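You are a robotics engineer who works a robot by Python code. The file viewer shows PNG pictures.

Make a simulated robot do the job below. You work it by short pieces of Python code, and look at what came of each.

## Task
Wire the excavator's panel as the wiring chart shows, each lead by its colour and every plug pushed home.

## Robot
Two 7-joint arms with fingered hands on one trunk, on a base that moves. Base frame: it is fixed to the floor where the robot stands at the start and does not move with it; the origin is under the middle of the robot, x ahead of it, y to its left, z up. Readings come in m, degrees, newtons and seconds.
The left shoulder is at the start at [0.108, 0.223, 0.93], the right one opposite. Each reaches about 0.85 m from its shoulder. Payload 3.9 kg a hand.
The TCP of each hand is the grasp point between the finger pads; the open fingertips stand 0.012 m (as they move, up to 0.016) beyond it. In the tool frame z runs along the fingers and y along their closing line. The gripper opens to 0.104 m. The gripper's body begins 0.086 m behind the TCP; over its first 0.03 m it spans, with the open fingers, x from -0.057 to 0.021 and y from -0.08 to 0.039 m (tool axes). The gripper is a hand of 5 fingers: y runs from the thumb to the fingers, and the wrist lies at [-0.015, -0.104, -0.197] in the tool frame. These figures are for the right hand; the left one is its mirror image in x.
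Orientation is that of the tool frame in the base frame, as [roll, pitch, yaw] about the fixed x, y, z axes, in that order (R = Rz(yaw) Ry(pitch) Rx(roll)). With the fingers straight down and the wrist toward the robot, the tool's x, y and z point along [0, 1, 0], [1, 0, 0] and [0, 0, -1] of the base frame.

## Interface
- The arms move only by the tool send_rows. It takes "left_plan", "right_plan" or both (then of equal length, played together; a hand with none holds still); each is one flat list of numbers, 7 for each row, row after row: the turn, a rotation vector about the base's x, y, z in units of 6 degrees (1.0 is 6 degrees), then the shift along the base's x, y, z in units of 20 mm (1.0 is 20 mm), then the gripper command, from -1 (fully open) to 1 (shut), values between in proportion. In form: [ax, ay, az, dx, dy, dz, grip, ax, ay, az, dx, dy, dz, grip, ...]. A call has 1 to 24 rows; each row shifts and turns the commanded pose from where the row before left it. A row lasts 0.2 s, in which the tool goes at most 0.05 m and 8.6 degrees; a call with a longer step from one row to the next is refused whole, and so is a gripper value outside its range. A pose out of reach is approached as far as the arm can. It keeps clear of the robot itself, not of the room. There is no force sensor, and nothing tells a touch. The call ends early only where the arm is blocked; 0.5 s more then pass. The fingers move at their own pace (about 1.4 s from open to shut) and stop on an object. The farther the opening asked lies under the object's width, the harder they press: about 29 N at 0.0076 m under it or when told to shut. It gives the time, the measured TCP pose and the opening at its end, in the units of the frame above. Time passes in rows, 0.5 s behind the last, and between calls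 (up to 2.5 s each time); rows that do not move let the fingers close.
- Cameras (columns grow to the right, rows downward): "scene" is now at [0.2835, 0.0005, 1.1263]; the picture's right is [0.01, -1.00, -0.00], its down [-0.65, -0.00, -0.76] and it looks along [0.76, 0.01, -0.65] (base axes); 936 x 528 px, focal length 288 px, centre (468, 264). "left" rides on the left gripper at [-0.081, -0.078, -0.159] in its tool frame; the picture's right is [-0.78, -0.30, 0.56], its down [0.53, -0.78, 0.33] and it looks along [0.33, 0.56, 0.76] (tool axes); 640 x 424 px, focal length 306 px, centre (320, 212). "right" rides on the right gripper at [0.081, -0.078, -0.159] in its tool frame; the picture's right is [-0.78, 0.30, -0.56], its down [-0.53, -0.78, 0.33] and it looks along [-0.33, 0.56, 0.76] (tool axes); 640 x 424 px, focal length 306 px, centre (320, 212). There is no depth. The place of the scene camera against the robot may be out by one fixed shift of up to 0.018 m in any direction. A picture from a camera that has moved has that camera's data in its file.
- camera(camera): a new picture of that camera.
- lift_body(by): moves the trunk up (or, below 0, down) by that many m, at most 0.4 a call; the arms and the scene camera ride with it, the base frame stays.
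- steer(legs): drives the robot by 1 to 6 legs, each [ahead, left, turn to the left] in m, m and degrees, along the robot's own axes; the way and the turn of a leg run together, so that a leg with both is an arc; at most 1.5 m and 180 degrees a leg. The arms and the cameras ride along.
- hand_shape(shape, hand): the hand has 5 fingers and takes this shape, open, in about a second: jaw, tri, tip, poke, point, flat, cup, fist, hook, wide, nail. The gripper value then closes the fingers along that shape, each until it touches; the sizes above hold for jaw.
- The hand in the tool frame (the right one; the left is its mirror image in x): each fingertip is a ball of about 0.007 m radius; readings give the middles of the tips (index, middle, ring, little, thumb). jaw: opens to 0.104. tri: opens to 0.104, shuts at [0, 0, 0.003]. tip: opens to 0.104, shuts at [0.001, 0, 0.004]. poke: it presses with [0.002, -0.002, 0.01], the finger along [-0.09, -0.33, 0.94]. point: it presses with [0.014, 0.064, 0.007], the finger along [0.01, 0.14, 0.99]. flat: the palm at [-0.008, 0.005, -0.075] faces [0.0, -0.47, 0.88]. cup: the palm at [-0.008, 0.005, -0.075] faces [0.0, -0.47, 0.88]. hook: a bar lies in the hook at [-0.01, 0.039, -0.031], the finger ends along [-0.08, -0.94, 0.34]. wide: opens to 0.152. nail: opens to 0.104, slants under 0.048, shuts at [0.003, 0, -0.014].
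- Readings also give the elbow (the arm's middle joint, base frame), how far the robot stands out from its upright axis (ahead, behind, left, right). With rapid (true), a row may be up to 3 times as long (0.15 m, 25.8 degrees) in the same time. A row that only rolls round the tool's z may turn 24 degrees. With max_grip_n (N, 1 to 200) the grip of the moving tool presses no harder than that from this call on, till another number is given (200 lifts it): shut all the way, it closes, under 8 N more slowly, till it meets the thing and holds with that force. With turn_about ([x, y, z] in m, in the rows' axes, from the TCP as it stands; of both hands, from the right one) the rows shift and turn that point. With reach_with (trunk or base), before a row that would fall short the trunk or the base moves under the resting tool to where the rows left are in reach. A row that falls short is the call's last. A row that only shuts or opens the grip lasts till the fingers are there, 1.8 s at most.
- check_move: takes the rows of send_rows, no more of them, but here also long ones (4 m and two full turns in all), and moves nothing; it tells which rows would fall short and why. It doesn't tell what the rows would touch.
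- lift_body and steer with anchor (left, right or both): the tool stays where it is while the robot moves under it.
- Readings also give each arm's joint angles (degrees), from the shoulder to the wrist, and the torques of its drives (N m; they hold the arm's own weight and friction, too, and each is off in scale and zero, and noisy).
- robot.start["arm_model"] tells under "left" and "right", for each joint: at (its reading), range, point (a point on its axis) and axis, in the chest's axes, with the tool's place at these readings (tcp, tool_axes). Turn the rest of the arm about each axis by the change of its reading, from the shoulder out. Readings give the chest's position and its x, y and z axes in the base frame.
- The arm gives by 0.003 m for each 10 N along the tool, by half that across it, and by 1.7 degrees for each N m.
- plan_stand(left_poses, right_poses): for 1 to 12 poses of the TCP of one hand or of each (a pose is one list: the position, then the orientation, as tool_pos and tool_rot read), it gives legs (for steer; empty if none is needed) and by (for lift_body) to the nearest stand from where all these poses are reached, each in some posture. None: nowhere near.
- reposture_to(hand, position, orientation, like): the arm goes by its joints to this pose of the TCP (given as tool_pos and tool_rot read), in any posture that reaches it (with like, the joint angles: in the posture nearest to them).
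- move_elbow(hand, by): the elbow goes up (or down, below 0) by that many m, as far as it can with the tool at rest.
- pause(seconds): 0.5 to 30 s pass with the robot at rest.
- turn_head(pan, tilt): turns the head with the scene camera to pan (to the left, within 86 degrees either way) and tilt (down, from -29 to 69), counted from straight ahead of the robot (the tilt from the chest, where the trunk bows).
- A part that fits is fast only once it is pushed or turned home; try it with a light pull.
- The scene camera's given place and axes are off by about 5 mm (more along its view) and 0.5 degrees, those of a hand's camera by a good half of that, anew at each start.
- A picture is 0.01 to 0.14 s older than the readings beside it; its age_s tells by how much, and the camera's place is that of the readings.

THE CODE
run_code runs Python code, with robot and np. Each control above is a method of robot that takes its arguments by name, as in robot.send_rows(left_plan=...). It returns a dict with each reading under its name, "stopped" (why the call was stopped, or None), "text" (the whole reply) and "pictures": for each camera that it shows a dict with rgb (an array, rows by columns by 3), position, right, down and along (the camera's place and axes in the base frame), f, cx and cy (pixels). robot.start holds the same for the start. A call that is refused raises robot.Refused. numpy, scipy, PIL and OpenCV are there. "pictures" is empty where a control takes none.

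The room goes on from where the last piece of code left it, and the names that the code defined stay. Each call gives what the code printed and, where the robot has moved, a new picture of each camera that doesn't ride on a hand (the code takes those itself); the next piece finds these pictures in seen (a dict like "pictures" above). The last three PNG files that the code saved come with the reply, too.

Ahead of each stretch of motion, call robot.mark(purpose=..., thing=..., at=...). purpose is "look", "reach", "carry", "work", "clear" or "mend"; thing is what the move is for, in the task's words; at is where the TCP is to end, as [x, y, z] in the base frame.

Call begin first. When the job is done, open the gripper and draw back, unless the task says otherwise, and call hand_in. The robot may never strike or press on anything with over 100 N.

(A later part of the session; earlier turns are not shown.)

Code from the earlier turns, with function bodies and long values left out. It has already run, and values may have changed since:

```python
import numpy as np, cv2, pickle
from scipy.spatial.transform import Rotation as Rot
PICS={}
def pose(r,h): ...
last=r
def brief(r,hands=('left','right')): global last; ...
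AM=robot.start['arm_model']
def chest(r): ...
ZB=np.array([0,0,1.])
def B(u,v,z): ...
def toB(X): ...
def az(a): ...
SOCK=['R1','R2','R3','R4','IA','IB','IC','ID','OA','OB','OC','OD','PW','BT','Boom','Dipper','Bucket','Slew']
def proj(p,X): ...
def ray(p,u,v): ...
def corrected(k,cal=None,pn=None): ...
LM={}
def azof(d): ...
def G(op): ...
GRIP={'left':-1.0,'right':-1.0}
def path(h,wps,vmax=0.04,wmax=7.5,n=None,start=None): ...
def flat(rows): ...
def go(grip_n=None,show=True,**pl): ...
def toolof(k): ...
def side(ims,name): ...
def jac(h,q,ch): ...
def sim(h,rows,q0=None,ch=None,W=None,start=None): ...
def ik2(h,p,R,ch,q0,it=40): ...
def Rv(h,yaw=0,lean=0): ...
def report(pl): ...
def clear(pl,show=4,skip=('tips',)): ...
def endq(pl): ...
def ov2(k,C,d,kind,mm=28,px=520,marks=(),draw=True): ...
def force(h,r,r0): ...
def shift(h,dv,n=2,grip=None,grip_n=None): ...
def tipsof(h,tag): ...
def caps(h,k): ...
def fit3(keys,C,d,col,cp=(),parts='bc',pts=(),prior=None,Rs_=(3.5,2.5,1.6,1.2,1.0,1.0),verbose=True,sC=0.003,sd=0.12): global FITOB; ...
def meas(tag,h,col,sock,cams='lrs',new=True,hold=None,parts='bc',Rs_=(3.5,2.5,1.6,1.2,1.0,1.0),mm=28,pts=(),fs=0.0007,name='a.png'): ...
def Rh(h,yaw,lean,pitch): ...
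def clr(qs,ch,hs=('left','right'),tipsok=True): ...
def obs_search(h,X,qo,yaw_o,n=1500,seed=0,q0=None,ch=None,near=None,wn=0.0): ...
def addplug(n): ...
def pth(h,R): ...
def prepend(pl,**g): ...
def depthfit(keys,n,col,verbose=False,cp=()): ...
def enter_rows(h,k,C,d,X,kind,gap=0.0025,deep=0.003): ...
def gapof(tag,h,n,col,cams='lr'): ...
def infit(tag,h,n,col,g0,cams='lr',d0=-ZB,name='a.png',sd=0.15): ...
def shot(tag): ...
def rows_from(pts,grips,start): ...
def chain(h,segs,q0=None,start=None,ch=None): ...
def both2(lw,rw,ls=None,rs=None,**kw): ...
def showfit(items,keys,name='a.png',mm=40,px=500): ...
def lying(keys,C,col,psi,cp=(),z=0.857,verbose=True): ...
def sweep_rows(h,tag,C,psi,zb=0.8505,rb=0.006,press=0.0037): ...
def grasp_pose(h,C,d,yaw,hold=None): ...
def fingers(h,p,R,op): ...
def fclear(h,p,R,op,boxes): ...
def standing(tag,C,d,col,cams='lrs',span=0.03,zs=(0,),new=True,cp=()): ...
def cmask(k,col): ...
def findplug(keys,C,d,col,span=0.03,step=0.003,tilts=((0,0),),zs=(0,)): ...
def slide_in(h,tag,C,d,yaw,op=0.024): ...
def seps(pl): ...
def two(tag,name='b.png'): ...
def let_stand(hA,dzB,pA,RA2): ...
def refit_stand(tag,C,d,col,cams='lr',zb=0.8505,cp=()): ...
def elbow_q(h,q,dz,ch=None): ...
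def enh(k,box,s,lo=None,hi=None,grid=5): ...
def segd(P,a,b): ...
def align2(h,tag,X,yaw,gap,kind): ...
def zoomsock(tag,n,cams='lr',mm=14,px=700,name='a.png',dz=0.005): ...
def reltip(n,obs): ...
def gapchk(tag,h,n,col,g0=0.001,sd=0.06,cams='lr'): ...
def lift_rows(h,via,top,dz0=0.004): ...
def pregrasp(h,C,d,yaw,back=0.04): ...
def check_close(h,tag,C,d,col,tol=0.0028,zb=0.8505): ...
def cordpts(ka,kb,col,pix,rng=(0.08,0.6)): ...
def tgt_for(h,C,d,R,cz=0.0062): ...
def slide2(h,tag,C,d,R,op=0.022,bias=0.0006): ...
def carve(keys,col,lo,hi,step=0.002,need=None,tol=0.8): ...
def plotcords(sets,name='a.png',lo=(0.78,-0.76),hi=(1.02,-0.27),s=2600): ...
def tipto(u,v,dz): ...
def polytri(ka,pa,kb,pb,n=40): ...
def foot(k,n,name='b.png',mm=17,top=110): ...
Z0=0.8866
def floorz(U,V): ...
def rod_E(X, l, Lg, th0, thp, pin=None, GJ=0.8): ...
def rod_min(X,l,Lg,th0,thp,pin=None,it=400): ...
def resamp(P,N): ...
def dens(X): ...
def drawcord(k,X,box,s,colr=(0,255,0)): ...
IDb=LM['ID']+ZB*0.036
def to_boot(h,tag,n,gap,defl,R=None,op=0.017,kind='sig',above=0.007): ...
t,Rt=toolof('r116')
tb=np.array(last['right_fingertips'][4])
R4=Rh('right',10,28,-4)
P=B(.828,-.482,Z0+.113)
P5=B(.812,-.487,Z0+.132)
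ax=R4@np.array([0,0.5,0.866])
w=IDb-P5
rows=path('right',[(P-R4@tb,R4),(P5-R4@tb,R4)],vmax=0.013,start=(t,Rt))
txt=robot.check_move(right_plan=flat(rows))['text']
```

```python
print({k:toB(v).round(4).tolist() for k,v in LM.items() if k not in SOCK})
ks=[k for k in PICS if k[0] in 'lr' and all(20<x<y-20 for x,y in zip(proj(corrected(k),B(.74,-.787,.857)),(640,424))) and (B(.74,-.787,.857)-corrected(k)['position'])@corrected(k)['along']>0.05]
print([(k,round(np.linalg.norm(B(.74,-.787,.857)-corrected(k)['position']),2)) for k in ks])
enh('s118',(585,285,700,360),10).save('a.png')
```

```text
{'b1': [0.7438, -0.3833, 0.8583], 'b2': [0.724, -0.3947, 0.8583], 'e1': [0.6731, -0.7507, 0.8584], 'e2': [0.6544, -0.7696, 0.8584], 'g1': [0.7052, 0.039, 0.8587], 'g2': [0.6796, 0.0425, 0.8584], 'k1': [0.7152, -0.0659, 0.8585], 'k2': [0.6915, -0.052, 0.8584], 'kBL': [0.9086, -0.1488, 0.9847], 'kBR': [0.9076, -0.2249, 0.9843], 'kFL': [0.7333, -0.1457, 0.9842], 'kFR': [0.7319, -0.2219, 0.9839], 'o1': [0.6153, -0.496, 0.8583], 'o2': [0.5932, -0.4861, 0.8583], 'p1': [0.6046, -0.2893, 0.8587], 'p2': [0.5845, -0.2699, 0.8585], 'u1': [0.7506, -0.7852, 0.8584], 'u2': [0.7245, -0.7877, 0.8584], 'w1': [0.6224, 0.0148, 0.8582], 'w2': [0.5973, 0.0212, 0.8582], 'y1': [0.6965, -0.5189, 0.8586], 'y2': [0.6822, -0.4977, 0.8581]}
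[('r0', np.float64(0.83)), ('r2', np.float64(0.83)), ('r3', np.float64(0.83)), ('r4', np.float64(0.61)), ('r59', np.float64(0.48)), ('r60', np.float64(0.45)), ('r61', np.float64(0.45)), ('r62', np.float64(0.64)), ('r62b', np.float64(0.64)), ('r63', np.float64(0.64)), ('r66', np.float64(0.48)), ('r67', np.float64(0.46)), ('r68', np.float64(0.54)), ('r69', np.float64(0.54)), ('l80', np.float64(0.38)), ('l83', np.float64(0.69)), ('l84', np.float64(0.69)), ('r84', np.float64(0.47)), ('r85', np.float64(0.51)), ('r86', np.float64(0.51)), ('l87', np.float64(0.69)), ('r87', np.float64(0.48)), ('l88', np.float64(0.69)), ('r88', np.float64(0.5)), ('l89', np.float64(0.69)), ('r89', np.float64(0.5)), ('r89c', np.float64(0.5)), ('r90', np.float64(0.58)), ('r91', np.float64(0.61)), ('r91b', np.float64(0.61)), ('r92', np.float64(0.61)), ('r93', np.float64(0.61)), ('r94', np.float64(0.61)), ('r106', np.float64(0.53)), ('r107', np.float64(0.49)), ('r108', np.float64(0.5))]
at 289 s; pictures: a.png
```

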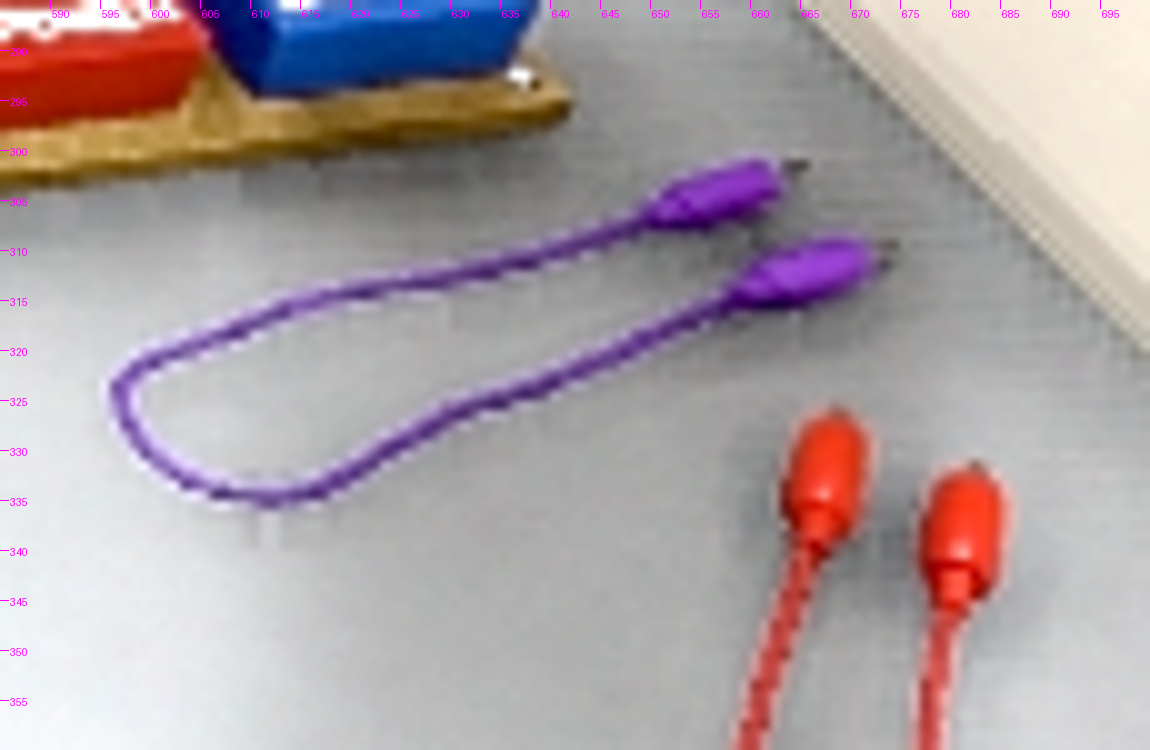

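```python
KS=['s118','r84','r85','r66','r60','l80']
side([ov2(k,LM['u1'],az(-80),'sig',mm=60,px=300) for k in KS],'a.png')
PU={}
for n in ('u1','u2'):
    PU[n]=lying(['s118','s113','r60','r66','l80'],LM[n],'purple',-80); print(n,toB(PU[n][0]).round(4),azof(PU[n][1]))
side([ov2(k,*PU['u1'],'sig',mm=50,px=300) for k in KS],'b.png')
def postures(h,p,R,ch,q0,n=14,step=9):
    """walk along the self-motion"""
    q,e,P=ik2(h,p,R,ch,q0,80); out=[]; lo,hi=np.array(AM[h]['range']).T
    if e>0.002: print('no ik',e); return out
    for sg in (1,-1):
        qq=q.copy(); prev=None
        for i in range(n):
            J,_,_,P=jac(h,qq,ch); nn=np.linalg.svd(J)[2][-1]
            if prev is None: nn=nn*sg*np.sign(nn[2])
            elif nn@prev<0: nn=-nn
            prev=nn; 
            if i>0 or sg==1: out.append((sg*i,qq.copy(),toB(P[3]),toB(P[5])))
            qq,e,_=ik2(h,p,R,ch,qq+nn*step)
            if e>0.002 or np.minimum(qq-lo,hi-qq).min()<1: break
    out.sort(key=lambda o:o[0]); return out
ch=chest(last)
for o in postures('right',B(.745,-.785,.858),Rv('right',-8,0),ch,[70,40,-60,90,40,-70,90],n=8,step=12): print(o[0],o[1].round(),o[2].round(3),o[3].round(3))
```

```text
fit n [43, 38, 39, 0, 50] rms 0.84 C [ 0.7521 -0.7867  0.8564] d [ 0.176 -0.983 -0.047] sd mm [0.51 0.48 0.37] deg [0.7 0.4]
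u1 [ 0.7521 -0.7867  0.8564] -79.82651276714654
fit n [40, 33, 10, 0, 51] rms 0.88 C [ 0.7252 -0.7884  0.8568] d [ 0.147 -0.989 -0.006] sd mm [0.52 0.52 0.42] deg [0.7 0.5]
u2 [ 0.7252 -0.7884  0.8568] -81.52553898747405
-7 [ 109.   71. -130.   82.   87.  -30.   19.] [ 0.362 -0.775  1.176] [ 0.639 -0.785  1.055]
-6 [ 102.   72. -121.   82.   85.  -33.   18.] [ 0.357 -0.777  1.164] [ 0.639 -0.785  1.055]
-5 [  95.   73. -112.   82.   83.  -35.   18.] [ 0.353 -0.778  1.153] [ 0.639 -0.785  1.055]
-4 [  88.   74. -103.   82.   81.  -37.   17.] [ 0.349 -0.779  1.143] [ 0.639 -0.785  1.055]
-3 [ 81.  74. -93.  82.  79. -39.  16.] [ 0.346 -0.779  1.133] [ 0.639 -0.785  1.055]
-2 [ 74.  74. -84.  82.  77. -41.  16.] [ 0.344 -0.779  1.123] [ 0.639 -0.785  1.055]
-1 [ 67.  74. -75.  82.  75. -43.  15.] [ 0.342 -0.778  1.112] [ 0.639 -0.785  1.055]
0 [ 60.  73. -65.  82.  73. -45.  14.] [ 0.34  -0.777  1.102] [ 0.639 -0.785  1.055]
1 [ 53.  72. -56.  82.  71. -48.  13.] [ 0.339 -0.775  1.09 ] [ 0.639 -0.785  1.055]
2 [ 47.  70. -47.  82.  69. -51.  12.] [ 0.337 -0.772  1.076] [ 0.639 -0.785  1.055]
3 [ 41.  68. -38.  82.  67. -54.  10.] [ 0.337 -0.768  1.061] [ 0.639 -0.785  1.055]
4 [ 36.  65. -29.  82.  63. -57.   8.] [ 0.338 -0.761  1.042] [ 0.639 -0.785  1.055]
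5 [ 32.  61. -20.  82.  60. -61.   6.] [ 0.34  -0.752  1.022] [ 0.639 -0.785  1.055]
6 [ 30.  57. -12.  82.  56. -66.   3.] [ 0.345 -0.74   1.   ] [ 0.639 -0.785  1.055]
7 [ 29.  51.  -4.  82.  51. -70.  -1.] [ 0.353 -0.724  0.979] [ 0.639 -0.785  1.055]
at 289 s; pictures: a.png, b.png
```

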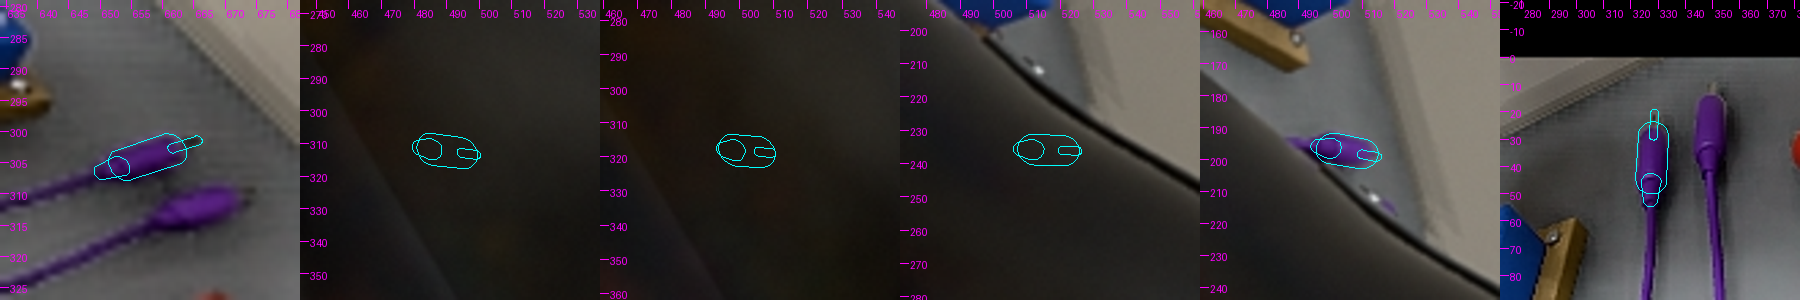

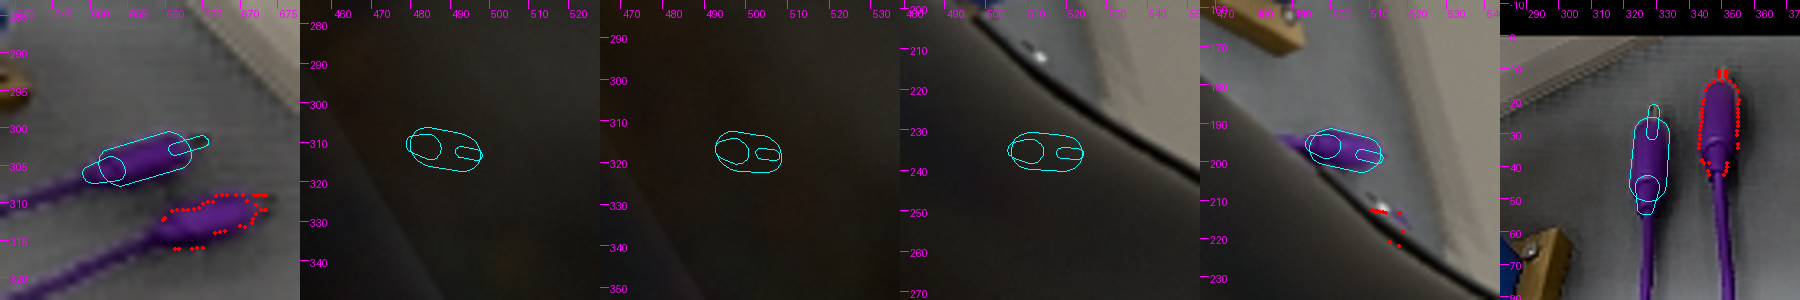

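```python
def jpath(h,q0,q1,n=21,show=True):
    ch=chest(last); o='left' if h=='right' else 'right'; qo=np.array(last[o+'_joint angles']); worst={}; P_=[];E=[]
    for f in np.linspace(0,1,n):
        q=q0+(q1-q0)*f; J,p,R,P=jac(h,q,ch); P_.append(toB(p)); E.append(toB(P[3]))
        for k,v in clr({h:q,o:qo},ch,(h,)).items(): worst[k]=min(worst.get(k,9),v)
    P_=np.array(P_);E=np.array(E)
    if show: print(P_[::2].round(2).tolist()); 
    print('elbow minV',E[:,1].min().round(3),'tcp minz',P_[:,2].min().round(3),{k:round(float(v),3) for k,v in worst.items() if v<0.07})
q0=np.array(last['right_joint angles'])
for tg in [B(.76,-.70,1.0),B(.79,-.62,1.02),B(.80,-.56,1.05)]:
    print('target',toB(tg))
    for o in postures('right',tg,Rv('right',-6,0),ch,[45,45,-25,90,55,-70,20],n=4,step=14):
        print(o[0],o[1].round(),o[2].round(3)); jpath('right',q0,o[1],show=o[0]==0)
```

```text
target [ 0.76 -0.7   1.  ]
-3 [ 71.  69. -53.  94.  68. -72.  23.] [ 0.37  -0.77   1.115]
elbow minV -0.77 tcp minz 1.0 {'rwallR': 0.007}
-2 [ 63.  66. -43.  94.  65. -76.  22.] [ 0.375 -0.766  1.097]
elbow minV -0.766 tcp minz 1.0 {'rwallR': 0.011}
-1 [ 57.  63. -33.  94.  62. -80.  19.] [ 0.383 -0.758  1.075]
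elbow minV -0.758 tcp minz 1.0 {'rwallR': 0.019}
0 [ 52.  58. -23.  94.  57. -85.  17.] [ 0.392 -0.746  1.051]
[[0.83, -0.48, 1.02], [0.86, -0.42, 1.04], [0.9, -0.4, 1.07], [0.92, -0.4, 1.1], [0.94, -0.43, 1.11], [0.95, -0.48, 1.11], [0.94, -0.53, 1.1], [0.92, -0.59, 1.07], [0.88, -0.63, 1.04], [0.82, -0.67, 1.01], [0.76, -0.7, 1.0]]
elbow minV -0.746 tcp minz 1.0 {'rwallR': 0.031}
1 [ 49.  52. -14.  94.  52. -90.  13.] [ 0.405 -0.73   1.027]
elbow minV -0.73 tcp minz 1.0 {'rwallR': 0.047}
2 [ 47.  46.  -6.  94.  46. -95.   8.] [ 0.421 -0.709  1.004]
elbow minV -0.709 tcp minz 1.0 {'rwallR': 0.068}
3 [  47.   39.    1.   94.   39. -100.    3.] [ 0.438 -0.684  0.986]
elbow minV -0.684 tcp minz 1.0 {}
target [ 0.79 -0.62  1.02]
-3 [ 79.  59. -59.  96.  63. -78.  34.] [ 0.425 -0.747  1.12 ]
elbow minV -0.747 tcp minz 1.02 {'rwallR': 0.03}
-2 [ 72.  56. -49.  96.  60. -83.  32.] [ 0.431 -0.74   1.097]
elbow minV -0.74 tcp minz 1.02 {'rwallR': 0.037}
-1 [ 66.  52. -39.  96.  55. -87.  29.] [ 0.439 -0.729  1.074]
elbow minV -0.729 tcp minz 1.02 {'rwallR': 0.048}
0 [ 61.  48. -30.  96.  50. -92.  25.] [ 0.449 -0.714  1.05 ]
[[0.83, -0.48, 1.02], [0.87, -0.42, 1.05], [0.9, -0.38, 1.08], [0.92, -0.37, 1.11], [0.94, -0.39, 1.13], [0.95, -0.43, 1.14], [0.95, -0.47, 1.13], [0.93, -0.52, 1.1], [0.9, -0.56, 1.07], [0.85, -0.59, 1.04], [0.79, -0.62, 1.02]]
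elbow minV -0.714 tcp minz 1.02 {'rwallR': 0.063}
1 [ 57.  42. -21.  96.  45. -97.  21.] [ 0.46  -0.694  1.026]
elbow minV -0.694 tcp minz 1.02 {}
2 [  55.   36.  -13.   96.   38. -101.   15.] [ 0.472 -0.669  1.006]
elbow minV -0.669 tcp minz 1.02 {}
3 [  53.   30.   -6.   96.   31. -105.    9.] [ 0.485 -0.642  0.99 ]
elbow minV -0.661 tcp minz 1.02 {}
target [ 0.8  -0.56  1.05]
-3 [ 85.  51. -62.  97.  62. -85.  41.] [ 0.463 -0.724  1.134]
elbow minV -0.724 tcp minz 1.024 {'rwallR': 0.053}
-2 [ 78.  49. -52.  97.  58. -89.  38.] [ 0.471 -0.715  1.11 ]
elbow minV -0.715 tcp minz 1.024 {'rwallR': 0.062}
-1 [ 73.  45. -43.  97.  53. -94.  35.] [ 0.479 -0.702  1.085]
elbow minV -0.702 tcp minz 1.024 {}
0 [ 68.  40. -34.  97.  47. -99.  31.] [ 0.488 -0.685  1.061]
[[0.83, -0.48, 1.02], [0.87, -0.42, 1.05], [0.9, -0.37, 1.09], [0.92, -0.36, 1.12], [0.94, -0.37, 1.15], [0.95, -0.39, 1.16], [0.95, -0.43, 1.15], [0.93, -0.47, 1.13], [0.9, -0.5, 1.1], [0.86, -0.53, 1.07], [0.8, -0.56, 1.05]]
elbow minV -0.685 tcp minz 1.024 {}
1 [  64.   35.  -26.   97.   41. -103.   26.] [ 0.498 -0.663  1.039]
elbow minV -0.663 tcp minz 1.024 {}
2 [  61.   29.  -18.   97.   34. -107.   21.] [ 0.509 -0.638  1.02 ]
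elbow minV -0.661 tcp minz 1.024 {}
3 [  59.   23.  -11.   97.   27. -111.   14.] [ 0.519 -0.609  1.005]
elbow minV -0.661 tcp minz 1.024 {}
at 289 s; pictures: none, as the robot has not moved
```

```python
tg=B(.76,-.71,0.99); Rg=Rv('right',-6,0)
q1,e,P=ik2('right',tg,Rg,ch,[48,53,-14,93,52,-89,12]); print(q1.round(),toB(P[3]).round(3)); jpath('right',q0,q1)
robot.mark(purpose='reach',thing='purple lead',at=tg.tolist())
try:
    r=robot.reposture_to(hand='right',position=tg.tolist(),orientation=Rot.from_matrix(Rg).as_euler('xyz',degrees=True).tolist(),like=q1.tolist()); brief(r,('right',))
    shot('119'); two('119')
except robot.Refused as ex: print('refused',ex)
```

```text
[ 47.  53. -14.  93.  52. -88.  11.] [ 0.399 -0.732  1.025]
[[0.83, -0.48, 1.02], [0.87, -0.42, 1.04], [0.9, -0.38, 1.08], [0.93, -0.38, 1.11], [0.95, -0.41, 1.13], [0.96, -0.46, 1.13], [0.95, -0.52, 1.11], [0.93, -0.58, 1.08], [0.88, -0.63, 1.04], [0.83, -0.68, 1.01], [0.76, -0.71, 0.99]]
elbow minV -0.732 tcp minz 0.99 {'rwallR': 0.045}
t 293.8 stopped None base [0.322, -0.1488, 12.6] chest [0.309, -0.1542, 1.1591]
  right [0.9385, -0.4497, 0.9893] [180.0, -0.3, 101.4] open 0.0277 q [46.9, 53.2, -13.6, 93.6, 52.7, -88.2, 12.0] elbow [0.5989, -0.5797, 1.0282]
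at 294 s; pictures: scene, b.png
```

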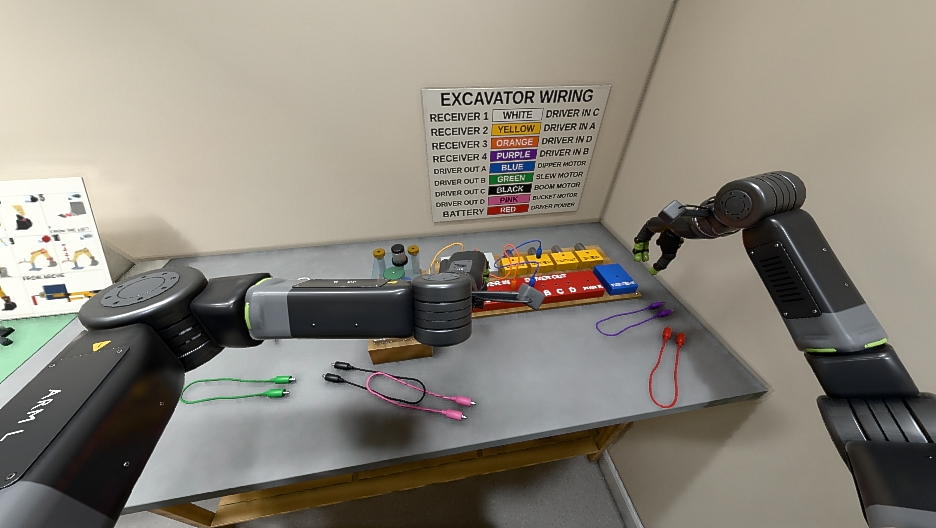

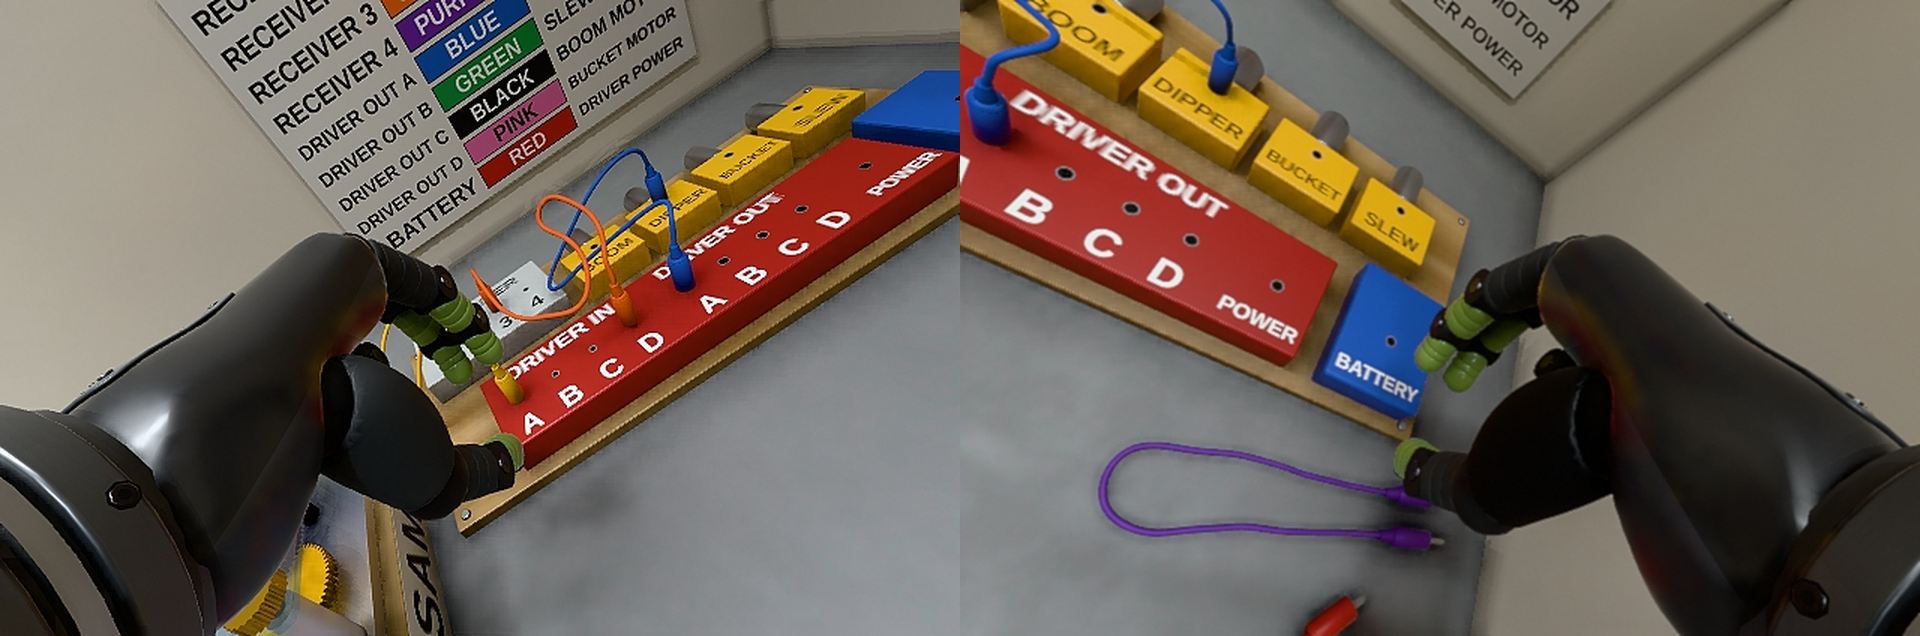

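```python
pl_=[(408,189),(404,175),(402,160),(398,148),(389,138),(378,133),(368,131),(360,135),(358,143),(361,152),(371,157),(381,163),(389,174),(392,187),(390,199),(383,207),(370,211),(355,212.5),(343,211),(334,205),(325,196),(315,181)]
pr_=[(274,282),(280,274),(292,266),(302,256),(308,240),(310,222),(307,210),(300,206.5),(292,211),(288,222),(284,240),(278,255),(266,267),(252,274),(243,271),(239,257),(237,232),(243,205),(254,182),(266,166)]
polytri('r118',pr_,'l118',pl_)
def tri_obs(obs):
    A=[];b=[]
    for k,u,v in obs:
        o,dd=ray(corrected(k),u,v); dd=dd/np.linalg.norm(dd); M=np.eye(3)-np.outer(dd,dd); A.append(M); b.append(M@o)
    X=np.linalg.lstsq(np.vstack(A),np.concatenate(b),rcond=None)[0]; print(toB(X).round(4),[(k,(proj(corrected(k),X)-[u,v]).round(2).tolist()) for k,u,v in obs]); return X
ims=[]
for k in ('r119','l80','l66','l67','l83','s119'):
    u,v=proj(corrected(k),LM['BT']); h_=14; ims.append(enh(k,(int(u)-h_,int(v)-h_,int(u)+h_,int(v)+h_),11)); print(k,round(u,1),round(v,1))
side(ims,'a.png')
```

```text
(274, 282) [[0.8389, -0.4491, 0.0391]]
(280, 274) [[0.8389, -0.4555, 0.0728]]
(292, 266) [[0.8506, -0.46, 0.0695]]
(302, 256) [[0.8612, -0.4634, 0.0732]]
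(308, 240) [[0.8729, -0.462, 0.0819], [0.8958, -0.4541, 0.028], [0.9168, -0.4468, -0.0216]]
(310, 222) [[0.8858, -0.4563, 0.0877], [0.9048, -0.4495, 0.0488]]
(307, 210) [[0.8936, -0.4489, 0.0896], [0.9091, -0.4428, 0.0602]]
(300, 206.5) [[0.8956, -0.4412, 0.0855], [0.8999, -0.4393, 0.0775]]
(292, 211) [[0.886, -0.4386, 0.0899], [0.8892, -0.437, 0.0833], [0.9474, -0.4071, -0.0341]]
(288, 222) [[0.8706, -0.4436, 0.1004], [0.8826, -0.4371, 0.0737], [0.9263, -0.4133, -0.0238]]
(284, 240) [[0.8556, -0.449, 0.1009], [0.8684, -0.4416, 0.0671], [0.8973, -0.4249, -0.0087]]
(278, 255) [[0.8435, -0.4511, 0.0995], [0.8567, -0.4426, 0.0583], [0.8712, -0.4332, 0.0135]]
(266, 267) [[0.8304, -0.4492, 0.1027], [0.8447, -0.4373, 0.0488], [0.846, -0.4362, 0.0437]]
(252, 274) [[0.8197, -0.4452, 0.1093], [0.8295, -0.4344, 0.0655], [0.8328, -0.4307, 0.0507]]
(243, 271) [[0.8171, -0.4406, 0.1159], [0.8234, -0.4324, 0.0865], [0.833, -0.4201, 0.0421]]
(239, 257) [[0.8223, -0.4346, 0.1218], [0.8281, -0.4273, 0.0988], [0.8436, -0.4077, 0.037]]
(237, 232) [[0.8646, -0.3903, 0.0349]]
(243, 205) [[0.8911, -0.3796, 0.0395]]
(254, 182) [[0.9152, -0.3778, 0.0496]]
(266, 166) [[0.937, -0.3784, 0.0529]]
r119 285.7 228.3
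l80 241.1 87.8
l66 595.4 56.2
l67 583.8 84.7
l83 425.9 92.8
s119 617.2 276.4
at 294 s; pictures: a.png
```

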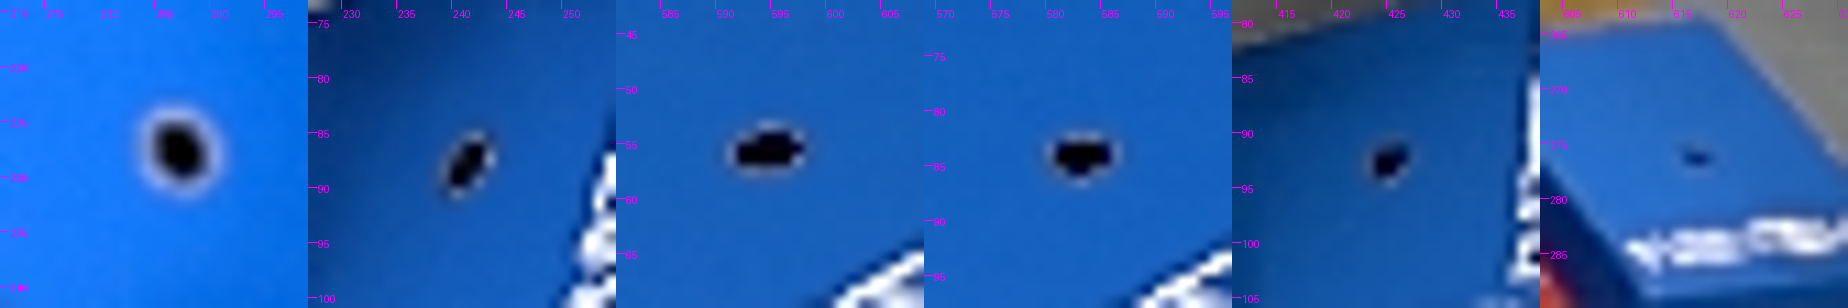

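```python
LM['BT']=tri_obs([('r119',287.4,227.8),('l80',241.5,87.9),('l66',594.9,55.6),('l67',583.3,84.2),('l83',425.2,92.7),('s119',617.3,276.3)]); LM['BTok']=LM['BT']
t,Rt=toolof('l119'); Rp=Rh('left',-5,8,6)
tg=LM['ID']+ZB*(0.0015+0.026+0.007)-Rp@np.array([0,0.0005,0.003])
rows=path('left',[(tg+B(-0.02,0.014,0.068),Rp,G(0.018)),(tg+B(-0.002,0.002,0.03),Rp,None,0.012),(tg,Rp,None,0.010)],vmax=0.022,start=(t,Rt)); pl={'left':rows}; report(pl); clear(pl,6)
txt=robot.check_move(left_plan=flat(rows))['text']; print(txt[:40])
if txt.startswith('every'):
    robot.mark(purpose='mend',thing='orange plug in DRIVER IN D: press home again',at=tg.tolist())
    r0=last; r=go(**pl); shot('120'); print(toB(toolof('l120')[0]-tg)*1000)
    side([ov2('l120',LM['ID']+ZB*0.0145,-ZB,'sig',mm=50,px=700),enh('s120',(470,235,560,310),9.3)],'a.png')
```

```text
[ 0.8335 -0.7224  0.8869] [('r119', [-0.12, 0.03]), ('l80', [0.05, -0.13]), ('l66', [0.05, 0.07]), ('l67', [0.16, -0.09]), ('l83', [-0.1, 0.07]), ('s119', [-0.06, -0.03])]
left 13 q [ 84.  -7. -87.  64.  41. -71.  80.] elbow end [ 0.62 -0.11  1.11] minV -0.106 minZ 1.11 wrist [ 0.71 -0.39  1.11] err 0.0 margin 16.0
[(-0.018, 'l:pID', 11, 'tips'), (0.021, 'l:pOA', 11, 'tips'), (0.039, 'l:pIA', 12, 'little'), (0.063, 'l:gear', 0, 'little'), (0.077, 'arms', 7, ('cam', 'cam')), (0.08, 'l:panel', 12, 'thenar')]
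every row is in reach
left fingertips at
t 296.8 stopped None base [0.322, -0.1488, 12.6] chest [0.3095, -0.153, 1.1576]
  left [0.9319, -0.1771, 0.9258] [173.8, 8.2, 101.7] open 0.0184 q [86.1, -6.7, -89.0, 64.4, 42.4, -69.7, 81.7] elbow [0.6235, 0.0899, 1.1142]
[0.6211 0.0317 2.4053]
at 297 s; pictures: scene, a.png
```

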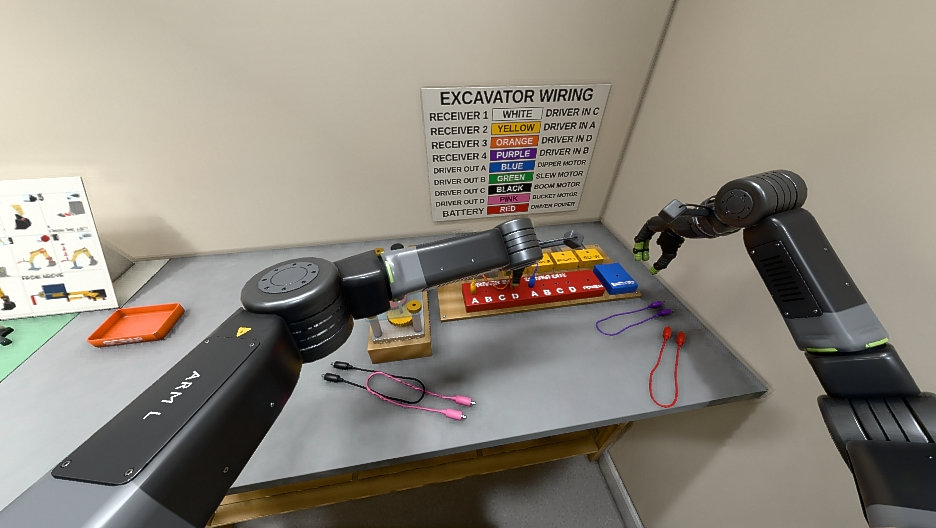

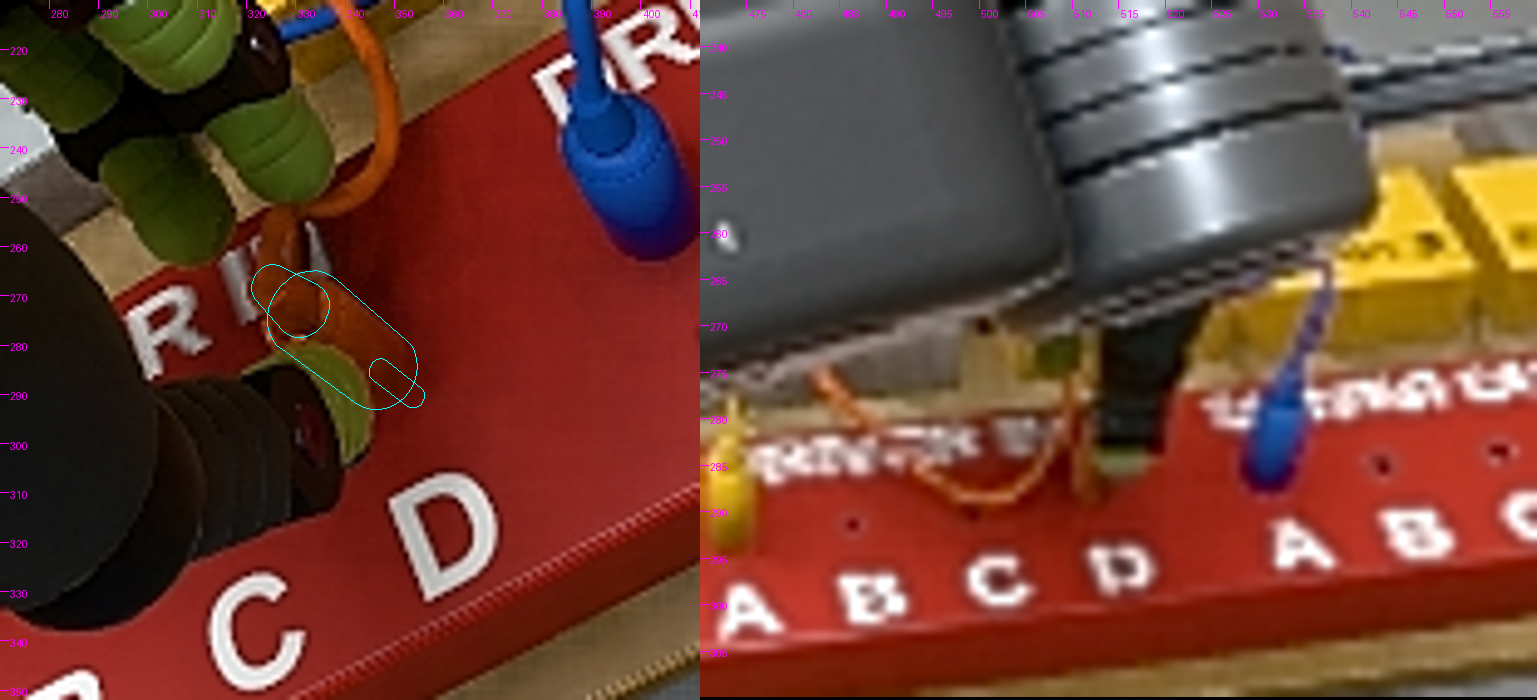

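```python
rF=last
rows=np.array([[0,0,0,0,0,-0.1,GRIP['left']],[0,0,0,0,0,0,1.0]])
r=go(grip_n=8,left=rows); print(np.array(r['left_fingertips'])[[0,1,4]].tolist(),force('left',r,rF))
r=shift('left',B(0,0,-0.016),5); print(force('left',r,rF))
shot('121'); print(toB(toolof('l121')[0]-tg)*1000)
side([ov2('l121',LM['ID']+ZB*0.013,-ZB,'sig',mm=30,px=700),ov2('l121',LM['ID']+ZB*0.013,-ZB,'sig',mm=30,px=700,draw=False)],'a.png')
```

```text
t 298.1 stopped None base [0.322, -0.1488, 12.6] chest [0.3098, -0.1531, 1.1576]
  left [0.9314, -0.1768, 0.9232] [173.8, 8.2, 101.7] open 0.0045 q [85.9, -6.8, -89.1, 64.2, 42.2, -69.5, 81.8] elbow [0.6231, 0.0896, 1.1142]
[[-0.0094, 0.0089, 0.0044], [0.0092, 0.0047, 0.0039], [0.0012, -0.0137, 0.0031]] (array([ 0.6,  0. , -0.2]), array([ 0.02, -0.41,  0.05,  0.01,  0.19, -0.14, -0.04]))
t 299.5 stopped None base [0.3219, -0.1488, 12.6] chest [0.3053, -0.1526, 1.1561]
 moved mm [-0.7  0.1 -5.8] asked [  0.   0. -16.] F (array([-4.3,  4.1, 16.2]), array([-8.07,  0.13, -4.12, -1.35,  1.32, -0.31, -0.15])) open 0.0038 [[-0.0074, 0.0065, 0.0037], [0.0086, 0.0061, 0.0053], [-0.0004, -0.0084, 0.0021]]
(array([-3.7,  4.1, 16. ]), array([-8.05, -0.28, -4.07, -1.34,  1.51, -0.45, -0.19]))
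[-0.6569  0.471  -6.4163]
at 300 s; pictures: scene, a.png
```

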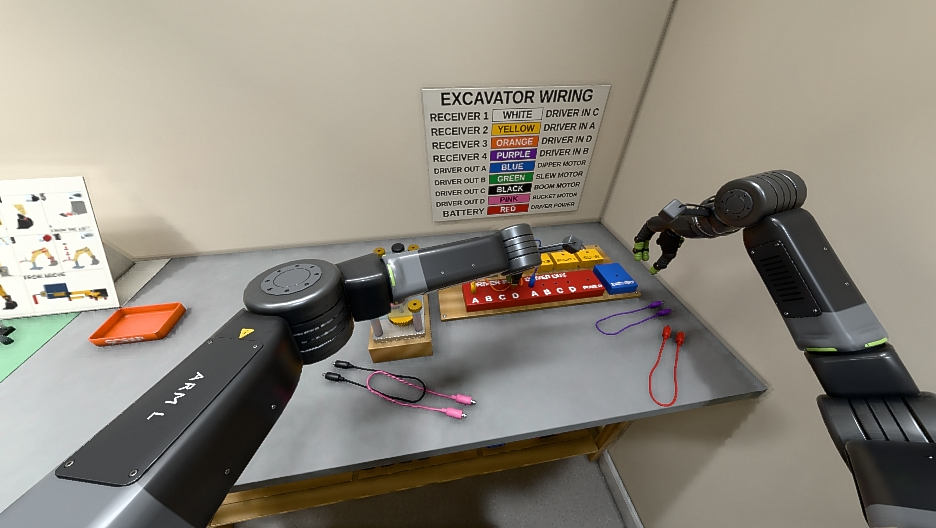

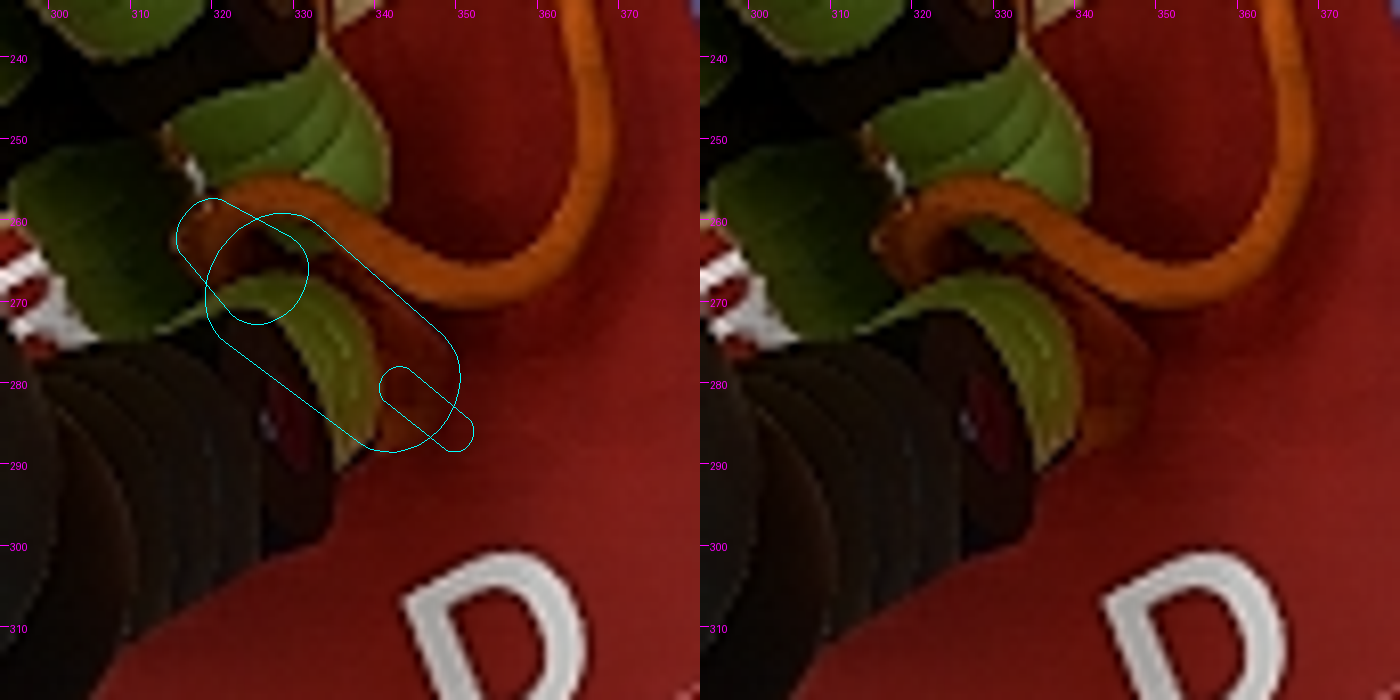

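```python
r=shift('left',B(-0.001,0.001,-0.0035),2); print(force('left',r,rF))
r=shift('left',B(0,0,0.0175),4); print(force('left',r,rF))
shot('122')
side([ov2('l122',LM['ID']+ZB*0.013,-ZB,'sig',mm=30,px=700),ov2('l122',LM['ID']+ZB*0.013,-ZB,'sig',mm=60,px=700,draw=False)],'a.png')
```

```text
t 300.1 stopped None base [0.322, -0.1488, 12.6] chest [0.3052, -0.1525, 1.1561]
 moved mm [-0.4  2.3 -1.8] asked [-1.   1.  -3.5] F (array([ 1.1, -0.5,  4.3]), array([-2.63,  0.21, -1.66,  0.5 ,  0.44,  0.  ,  0.  ])) open 0.0041 [[-0.0074, 0.0065, 0.0037], [0.0091, 0.0072, 0.005], [-0.0004, -0.0084, 0.0021]]
(array([-2.6,  3.7, 20.3]), array([-10.68,  -0.07,  -5.73,  -0.84,   1.95,  -0.45,  -0.19]))
t 301.9 stopped None base [0.322, -0.1488, 12.6] chest [0.3106, -0.1536, 1.1564]
 moved mm [ 0.4 -1.1  3.7] asked [ 0.   0.  17.5] F (array([  4. ,  -3.7, -28.1]), array([14.74, -0.95,  8.14,  1.52, -2.3 ,  0.86,  0.21])) open 0.0032 [[-0.0079, 0.0078, 0.0038], [0.0084, 0.0044, 0.0039], [-0.0013, -0.0093, 0.0017]]
(array([ 1.6, -0.1, -7.8]), array([ 4.06, -1.02,  2.41,  0.68, -0.35,  0.41,  0.02]))
at 302 s; pictures: scene, a.png
```

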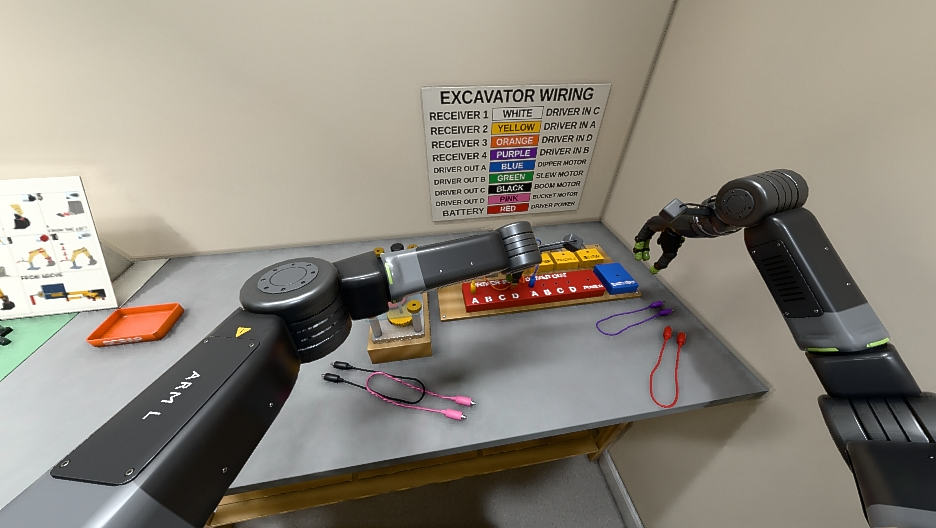

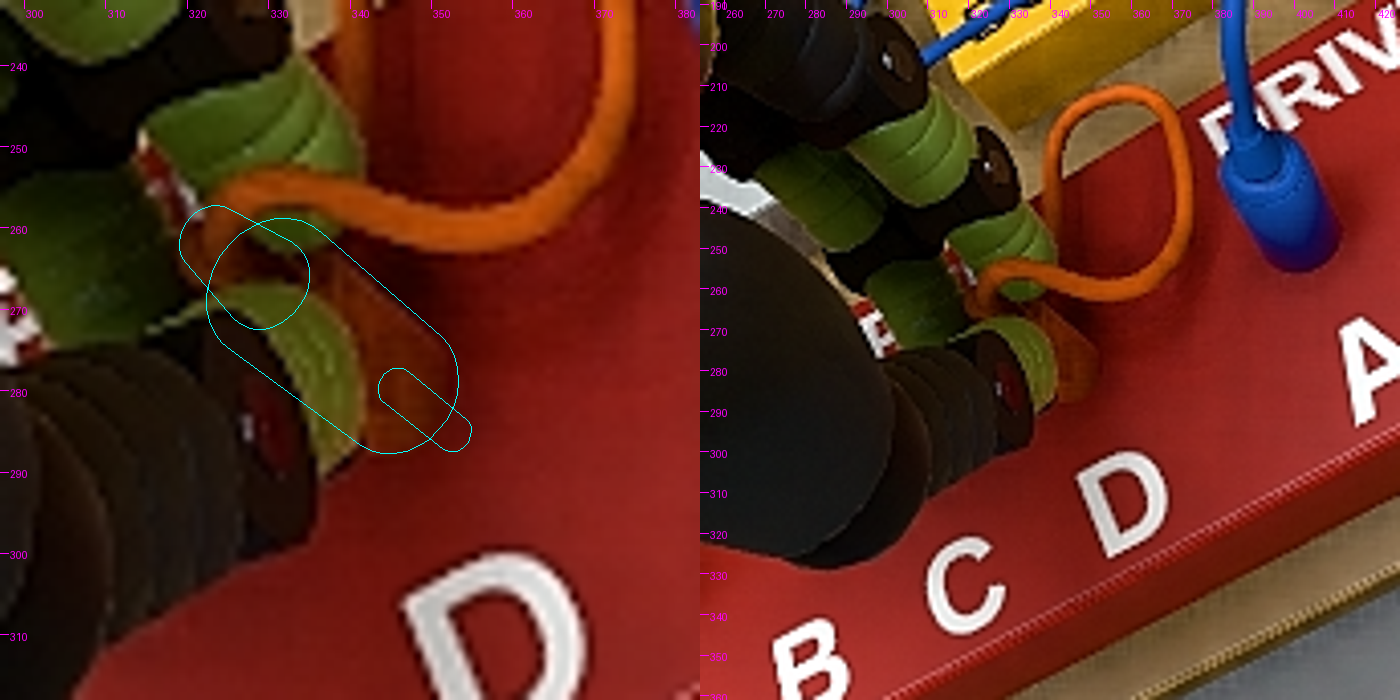

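```python
robot.mark(purpose='clear',thing='orange plug in DRIVER IN D',at=B(.80,-.43,1.0).tolist())
r=go(left=np.array([[0,0,0,0,0,-0.15,G(0.012)],[0,0,0,0,0,0,G(0.036)]]))
shot('123')
side([ov2('l123',LM['ID']+ZB*0.013,-ZB,'sig',mm=60,px=700,draw=False),enh('s123',(470,235,560,310),9.3)],'a.png')
```

```text
t 303.5 stopped None base [0.322, -0.1488, 12.6] chest [0.3099, -0.154, 1.1574]
  left [0.9297, -0.1751, 0.9173] [173.9, 8.0, 101.7] open 0.0364 q [86.0, -6.4, -90.1, 64.9, 42.4, -69.3, 82.6] elbow [0.6226, 0.0914, 1.115]
at 303 s; pictures: scene, a.png
```

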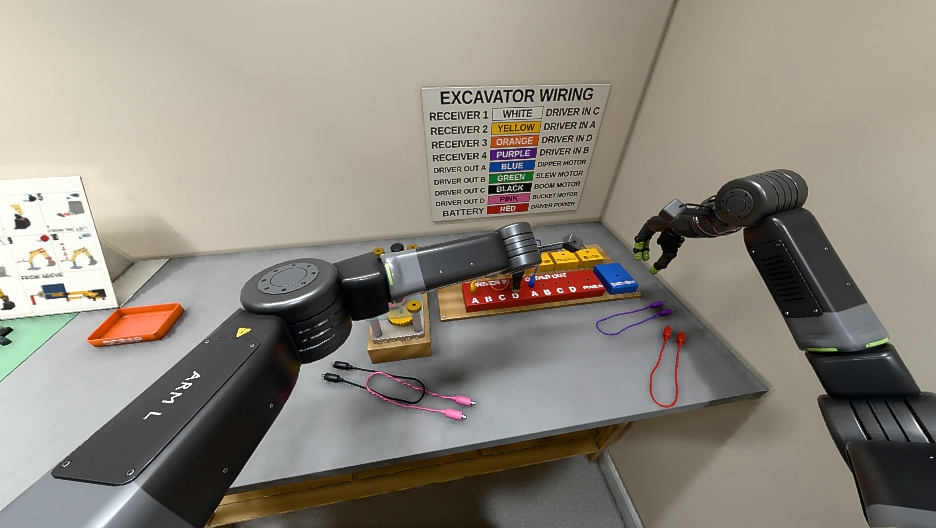

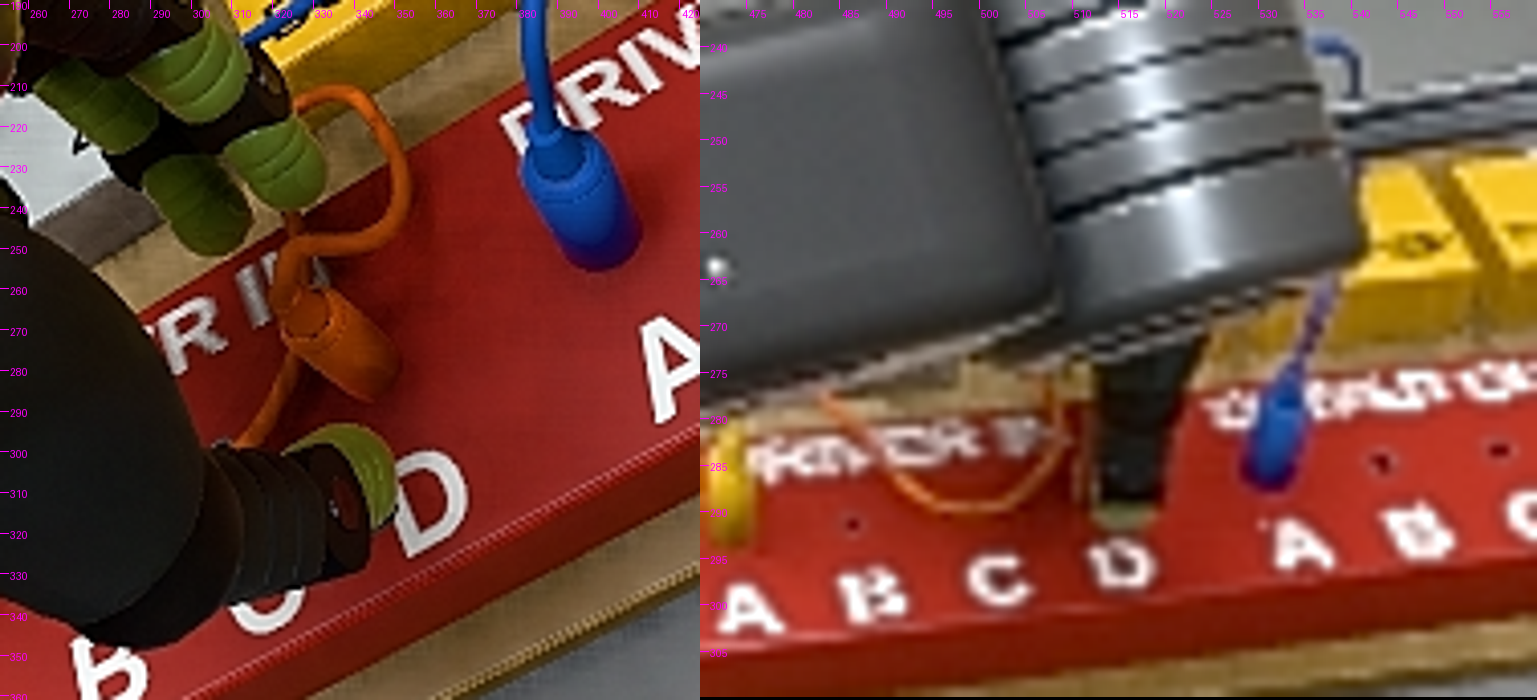

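```python
pL,RL=pose(last,'left'); t,Rt=toolof('r119')
C1,d1=lying(['s118','r119','l80'],PU['u1'][0],'purple',-80,cp=caps('right','119')); C2,d2=lying(['s118','r119','l80'],PU['u2'][0],'purple',-81,cp=caps('right','119'))
psi=azof(d1); Rg=Rv('right',-4,0)
hov=C1-az(psi)*0.024+Rg[:,1]*0.006; hov[2]=0.885; print(toB(hov))
Lw=(B(.665,-.375,.925),Rh('left',-12,15,8))
pl=both2([(pL+B(0,0,0.045),RL),(pL+B(-0.03,0.01,0.085),RL),(B(.73,-.40,.98),Lw[1],G(0.026)),Lw],[(hov+B(0.003,0.02,0.04),Rg),(hov,Rg,G(0.022))],rs=(t,Rt),vmax=0.024)
# the later lift, for the elbow's course
qs=endq(pl); pg=C1.copy(); pg[2]=0.858
rows=path('right',[(pg,Rg),(pg+ZB*0.035,Rg),(B(.735,-.72,1.0),Rg),(B(.705,-.58,1.193),Rg)],start=(hov,Rg),vmax=0.02)
o=sim('right',rows,q0=qs['right']); print([ (x[1].round(3).tolist(),x[2].round(3).tolist()) for x in o[::4]]); print(o[2][0].round(),o[-1][0].round(),max(x[3] for x in o))
```

```text
fit n [43, 3, 51] rms 1.11 C [ 0.7522 -0.7876  0.8564] d [ 0.175 -0.975 -0.139] sd mm [0.5  0.51 0.36] deg [0.8 0.4]
fit n [39, 41, 53] rms 0.77 C [ 0.7261 -0.7905  0.8561] d [ 0.158 -0.987 -0.038] sd mm [0.16 0.24 0.18] deg [0.5 0.4]
[ 0.7539 -0.7644  0.885 ]
left 13 q [ 83.  13. -92. 117.  32. -84. 103.] elbow end [0.63 0.01 1.1 ] minV -0.103 minZ 1.097 wrist [ 0.55 -0.28  1.1 ] err 0.0 margin 17.0
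right 13 q [ 33.  55. -10.  85.  55. -72.   1.] elbow end [ 0.36 -0.74  1.  ] minV -0.739 minZ 0.997 wrist [ 0.65 -0.77  1.08] err 0.0 margin 27.0
[(-0.014, 'l:pID', 0, 'tips'), (0.01, 'r:wallR', 12, 'wrist'), (0.024, 'l:pOA', 0, 'tips'), (0.044, 'l:pIA', 0, 'little'), (0.048, 'r:panel', 12, 'mcp')]
[([0.354, -0.737, 0.994], [0.644, -0.782, 1.069]), ([0.36, -0.744, 1.01], [0.643, -0.792, 1.11]), ([0.367, -0.75, 1.026], [0.631, -0.745, 1.176]), ([0.394, -0.747, 1.045], [0.62, -0.698, 1.241]), ([0.435, -0.734, 1.072], [0.61, -0.653, 1.306]), ([0.466, -0.724, 1.125], [0.6, -0.605, 1.369])]
[ 32.  55.  -9.  80.  57. -69.  -4.] [  88.   49.  -34.  103.   68. -115.   35.] 4.0068207711231035e-08
at 303 s; pictures: none, as the robot has not moved
```

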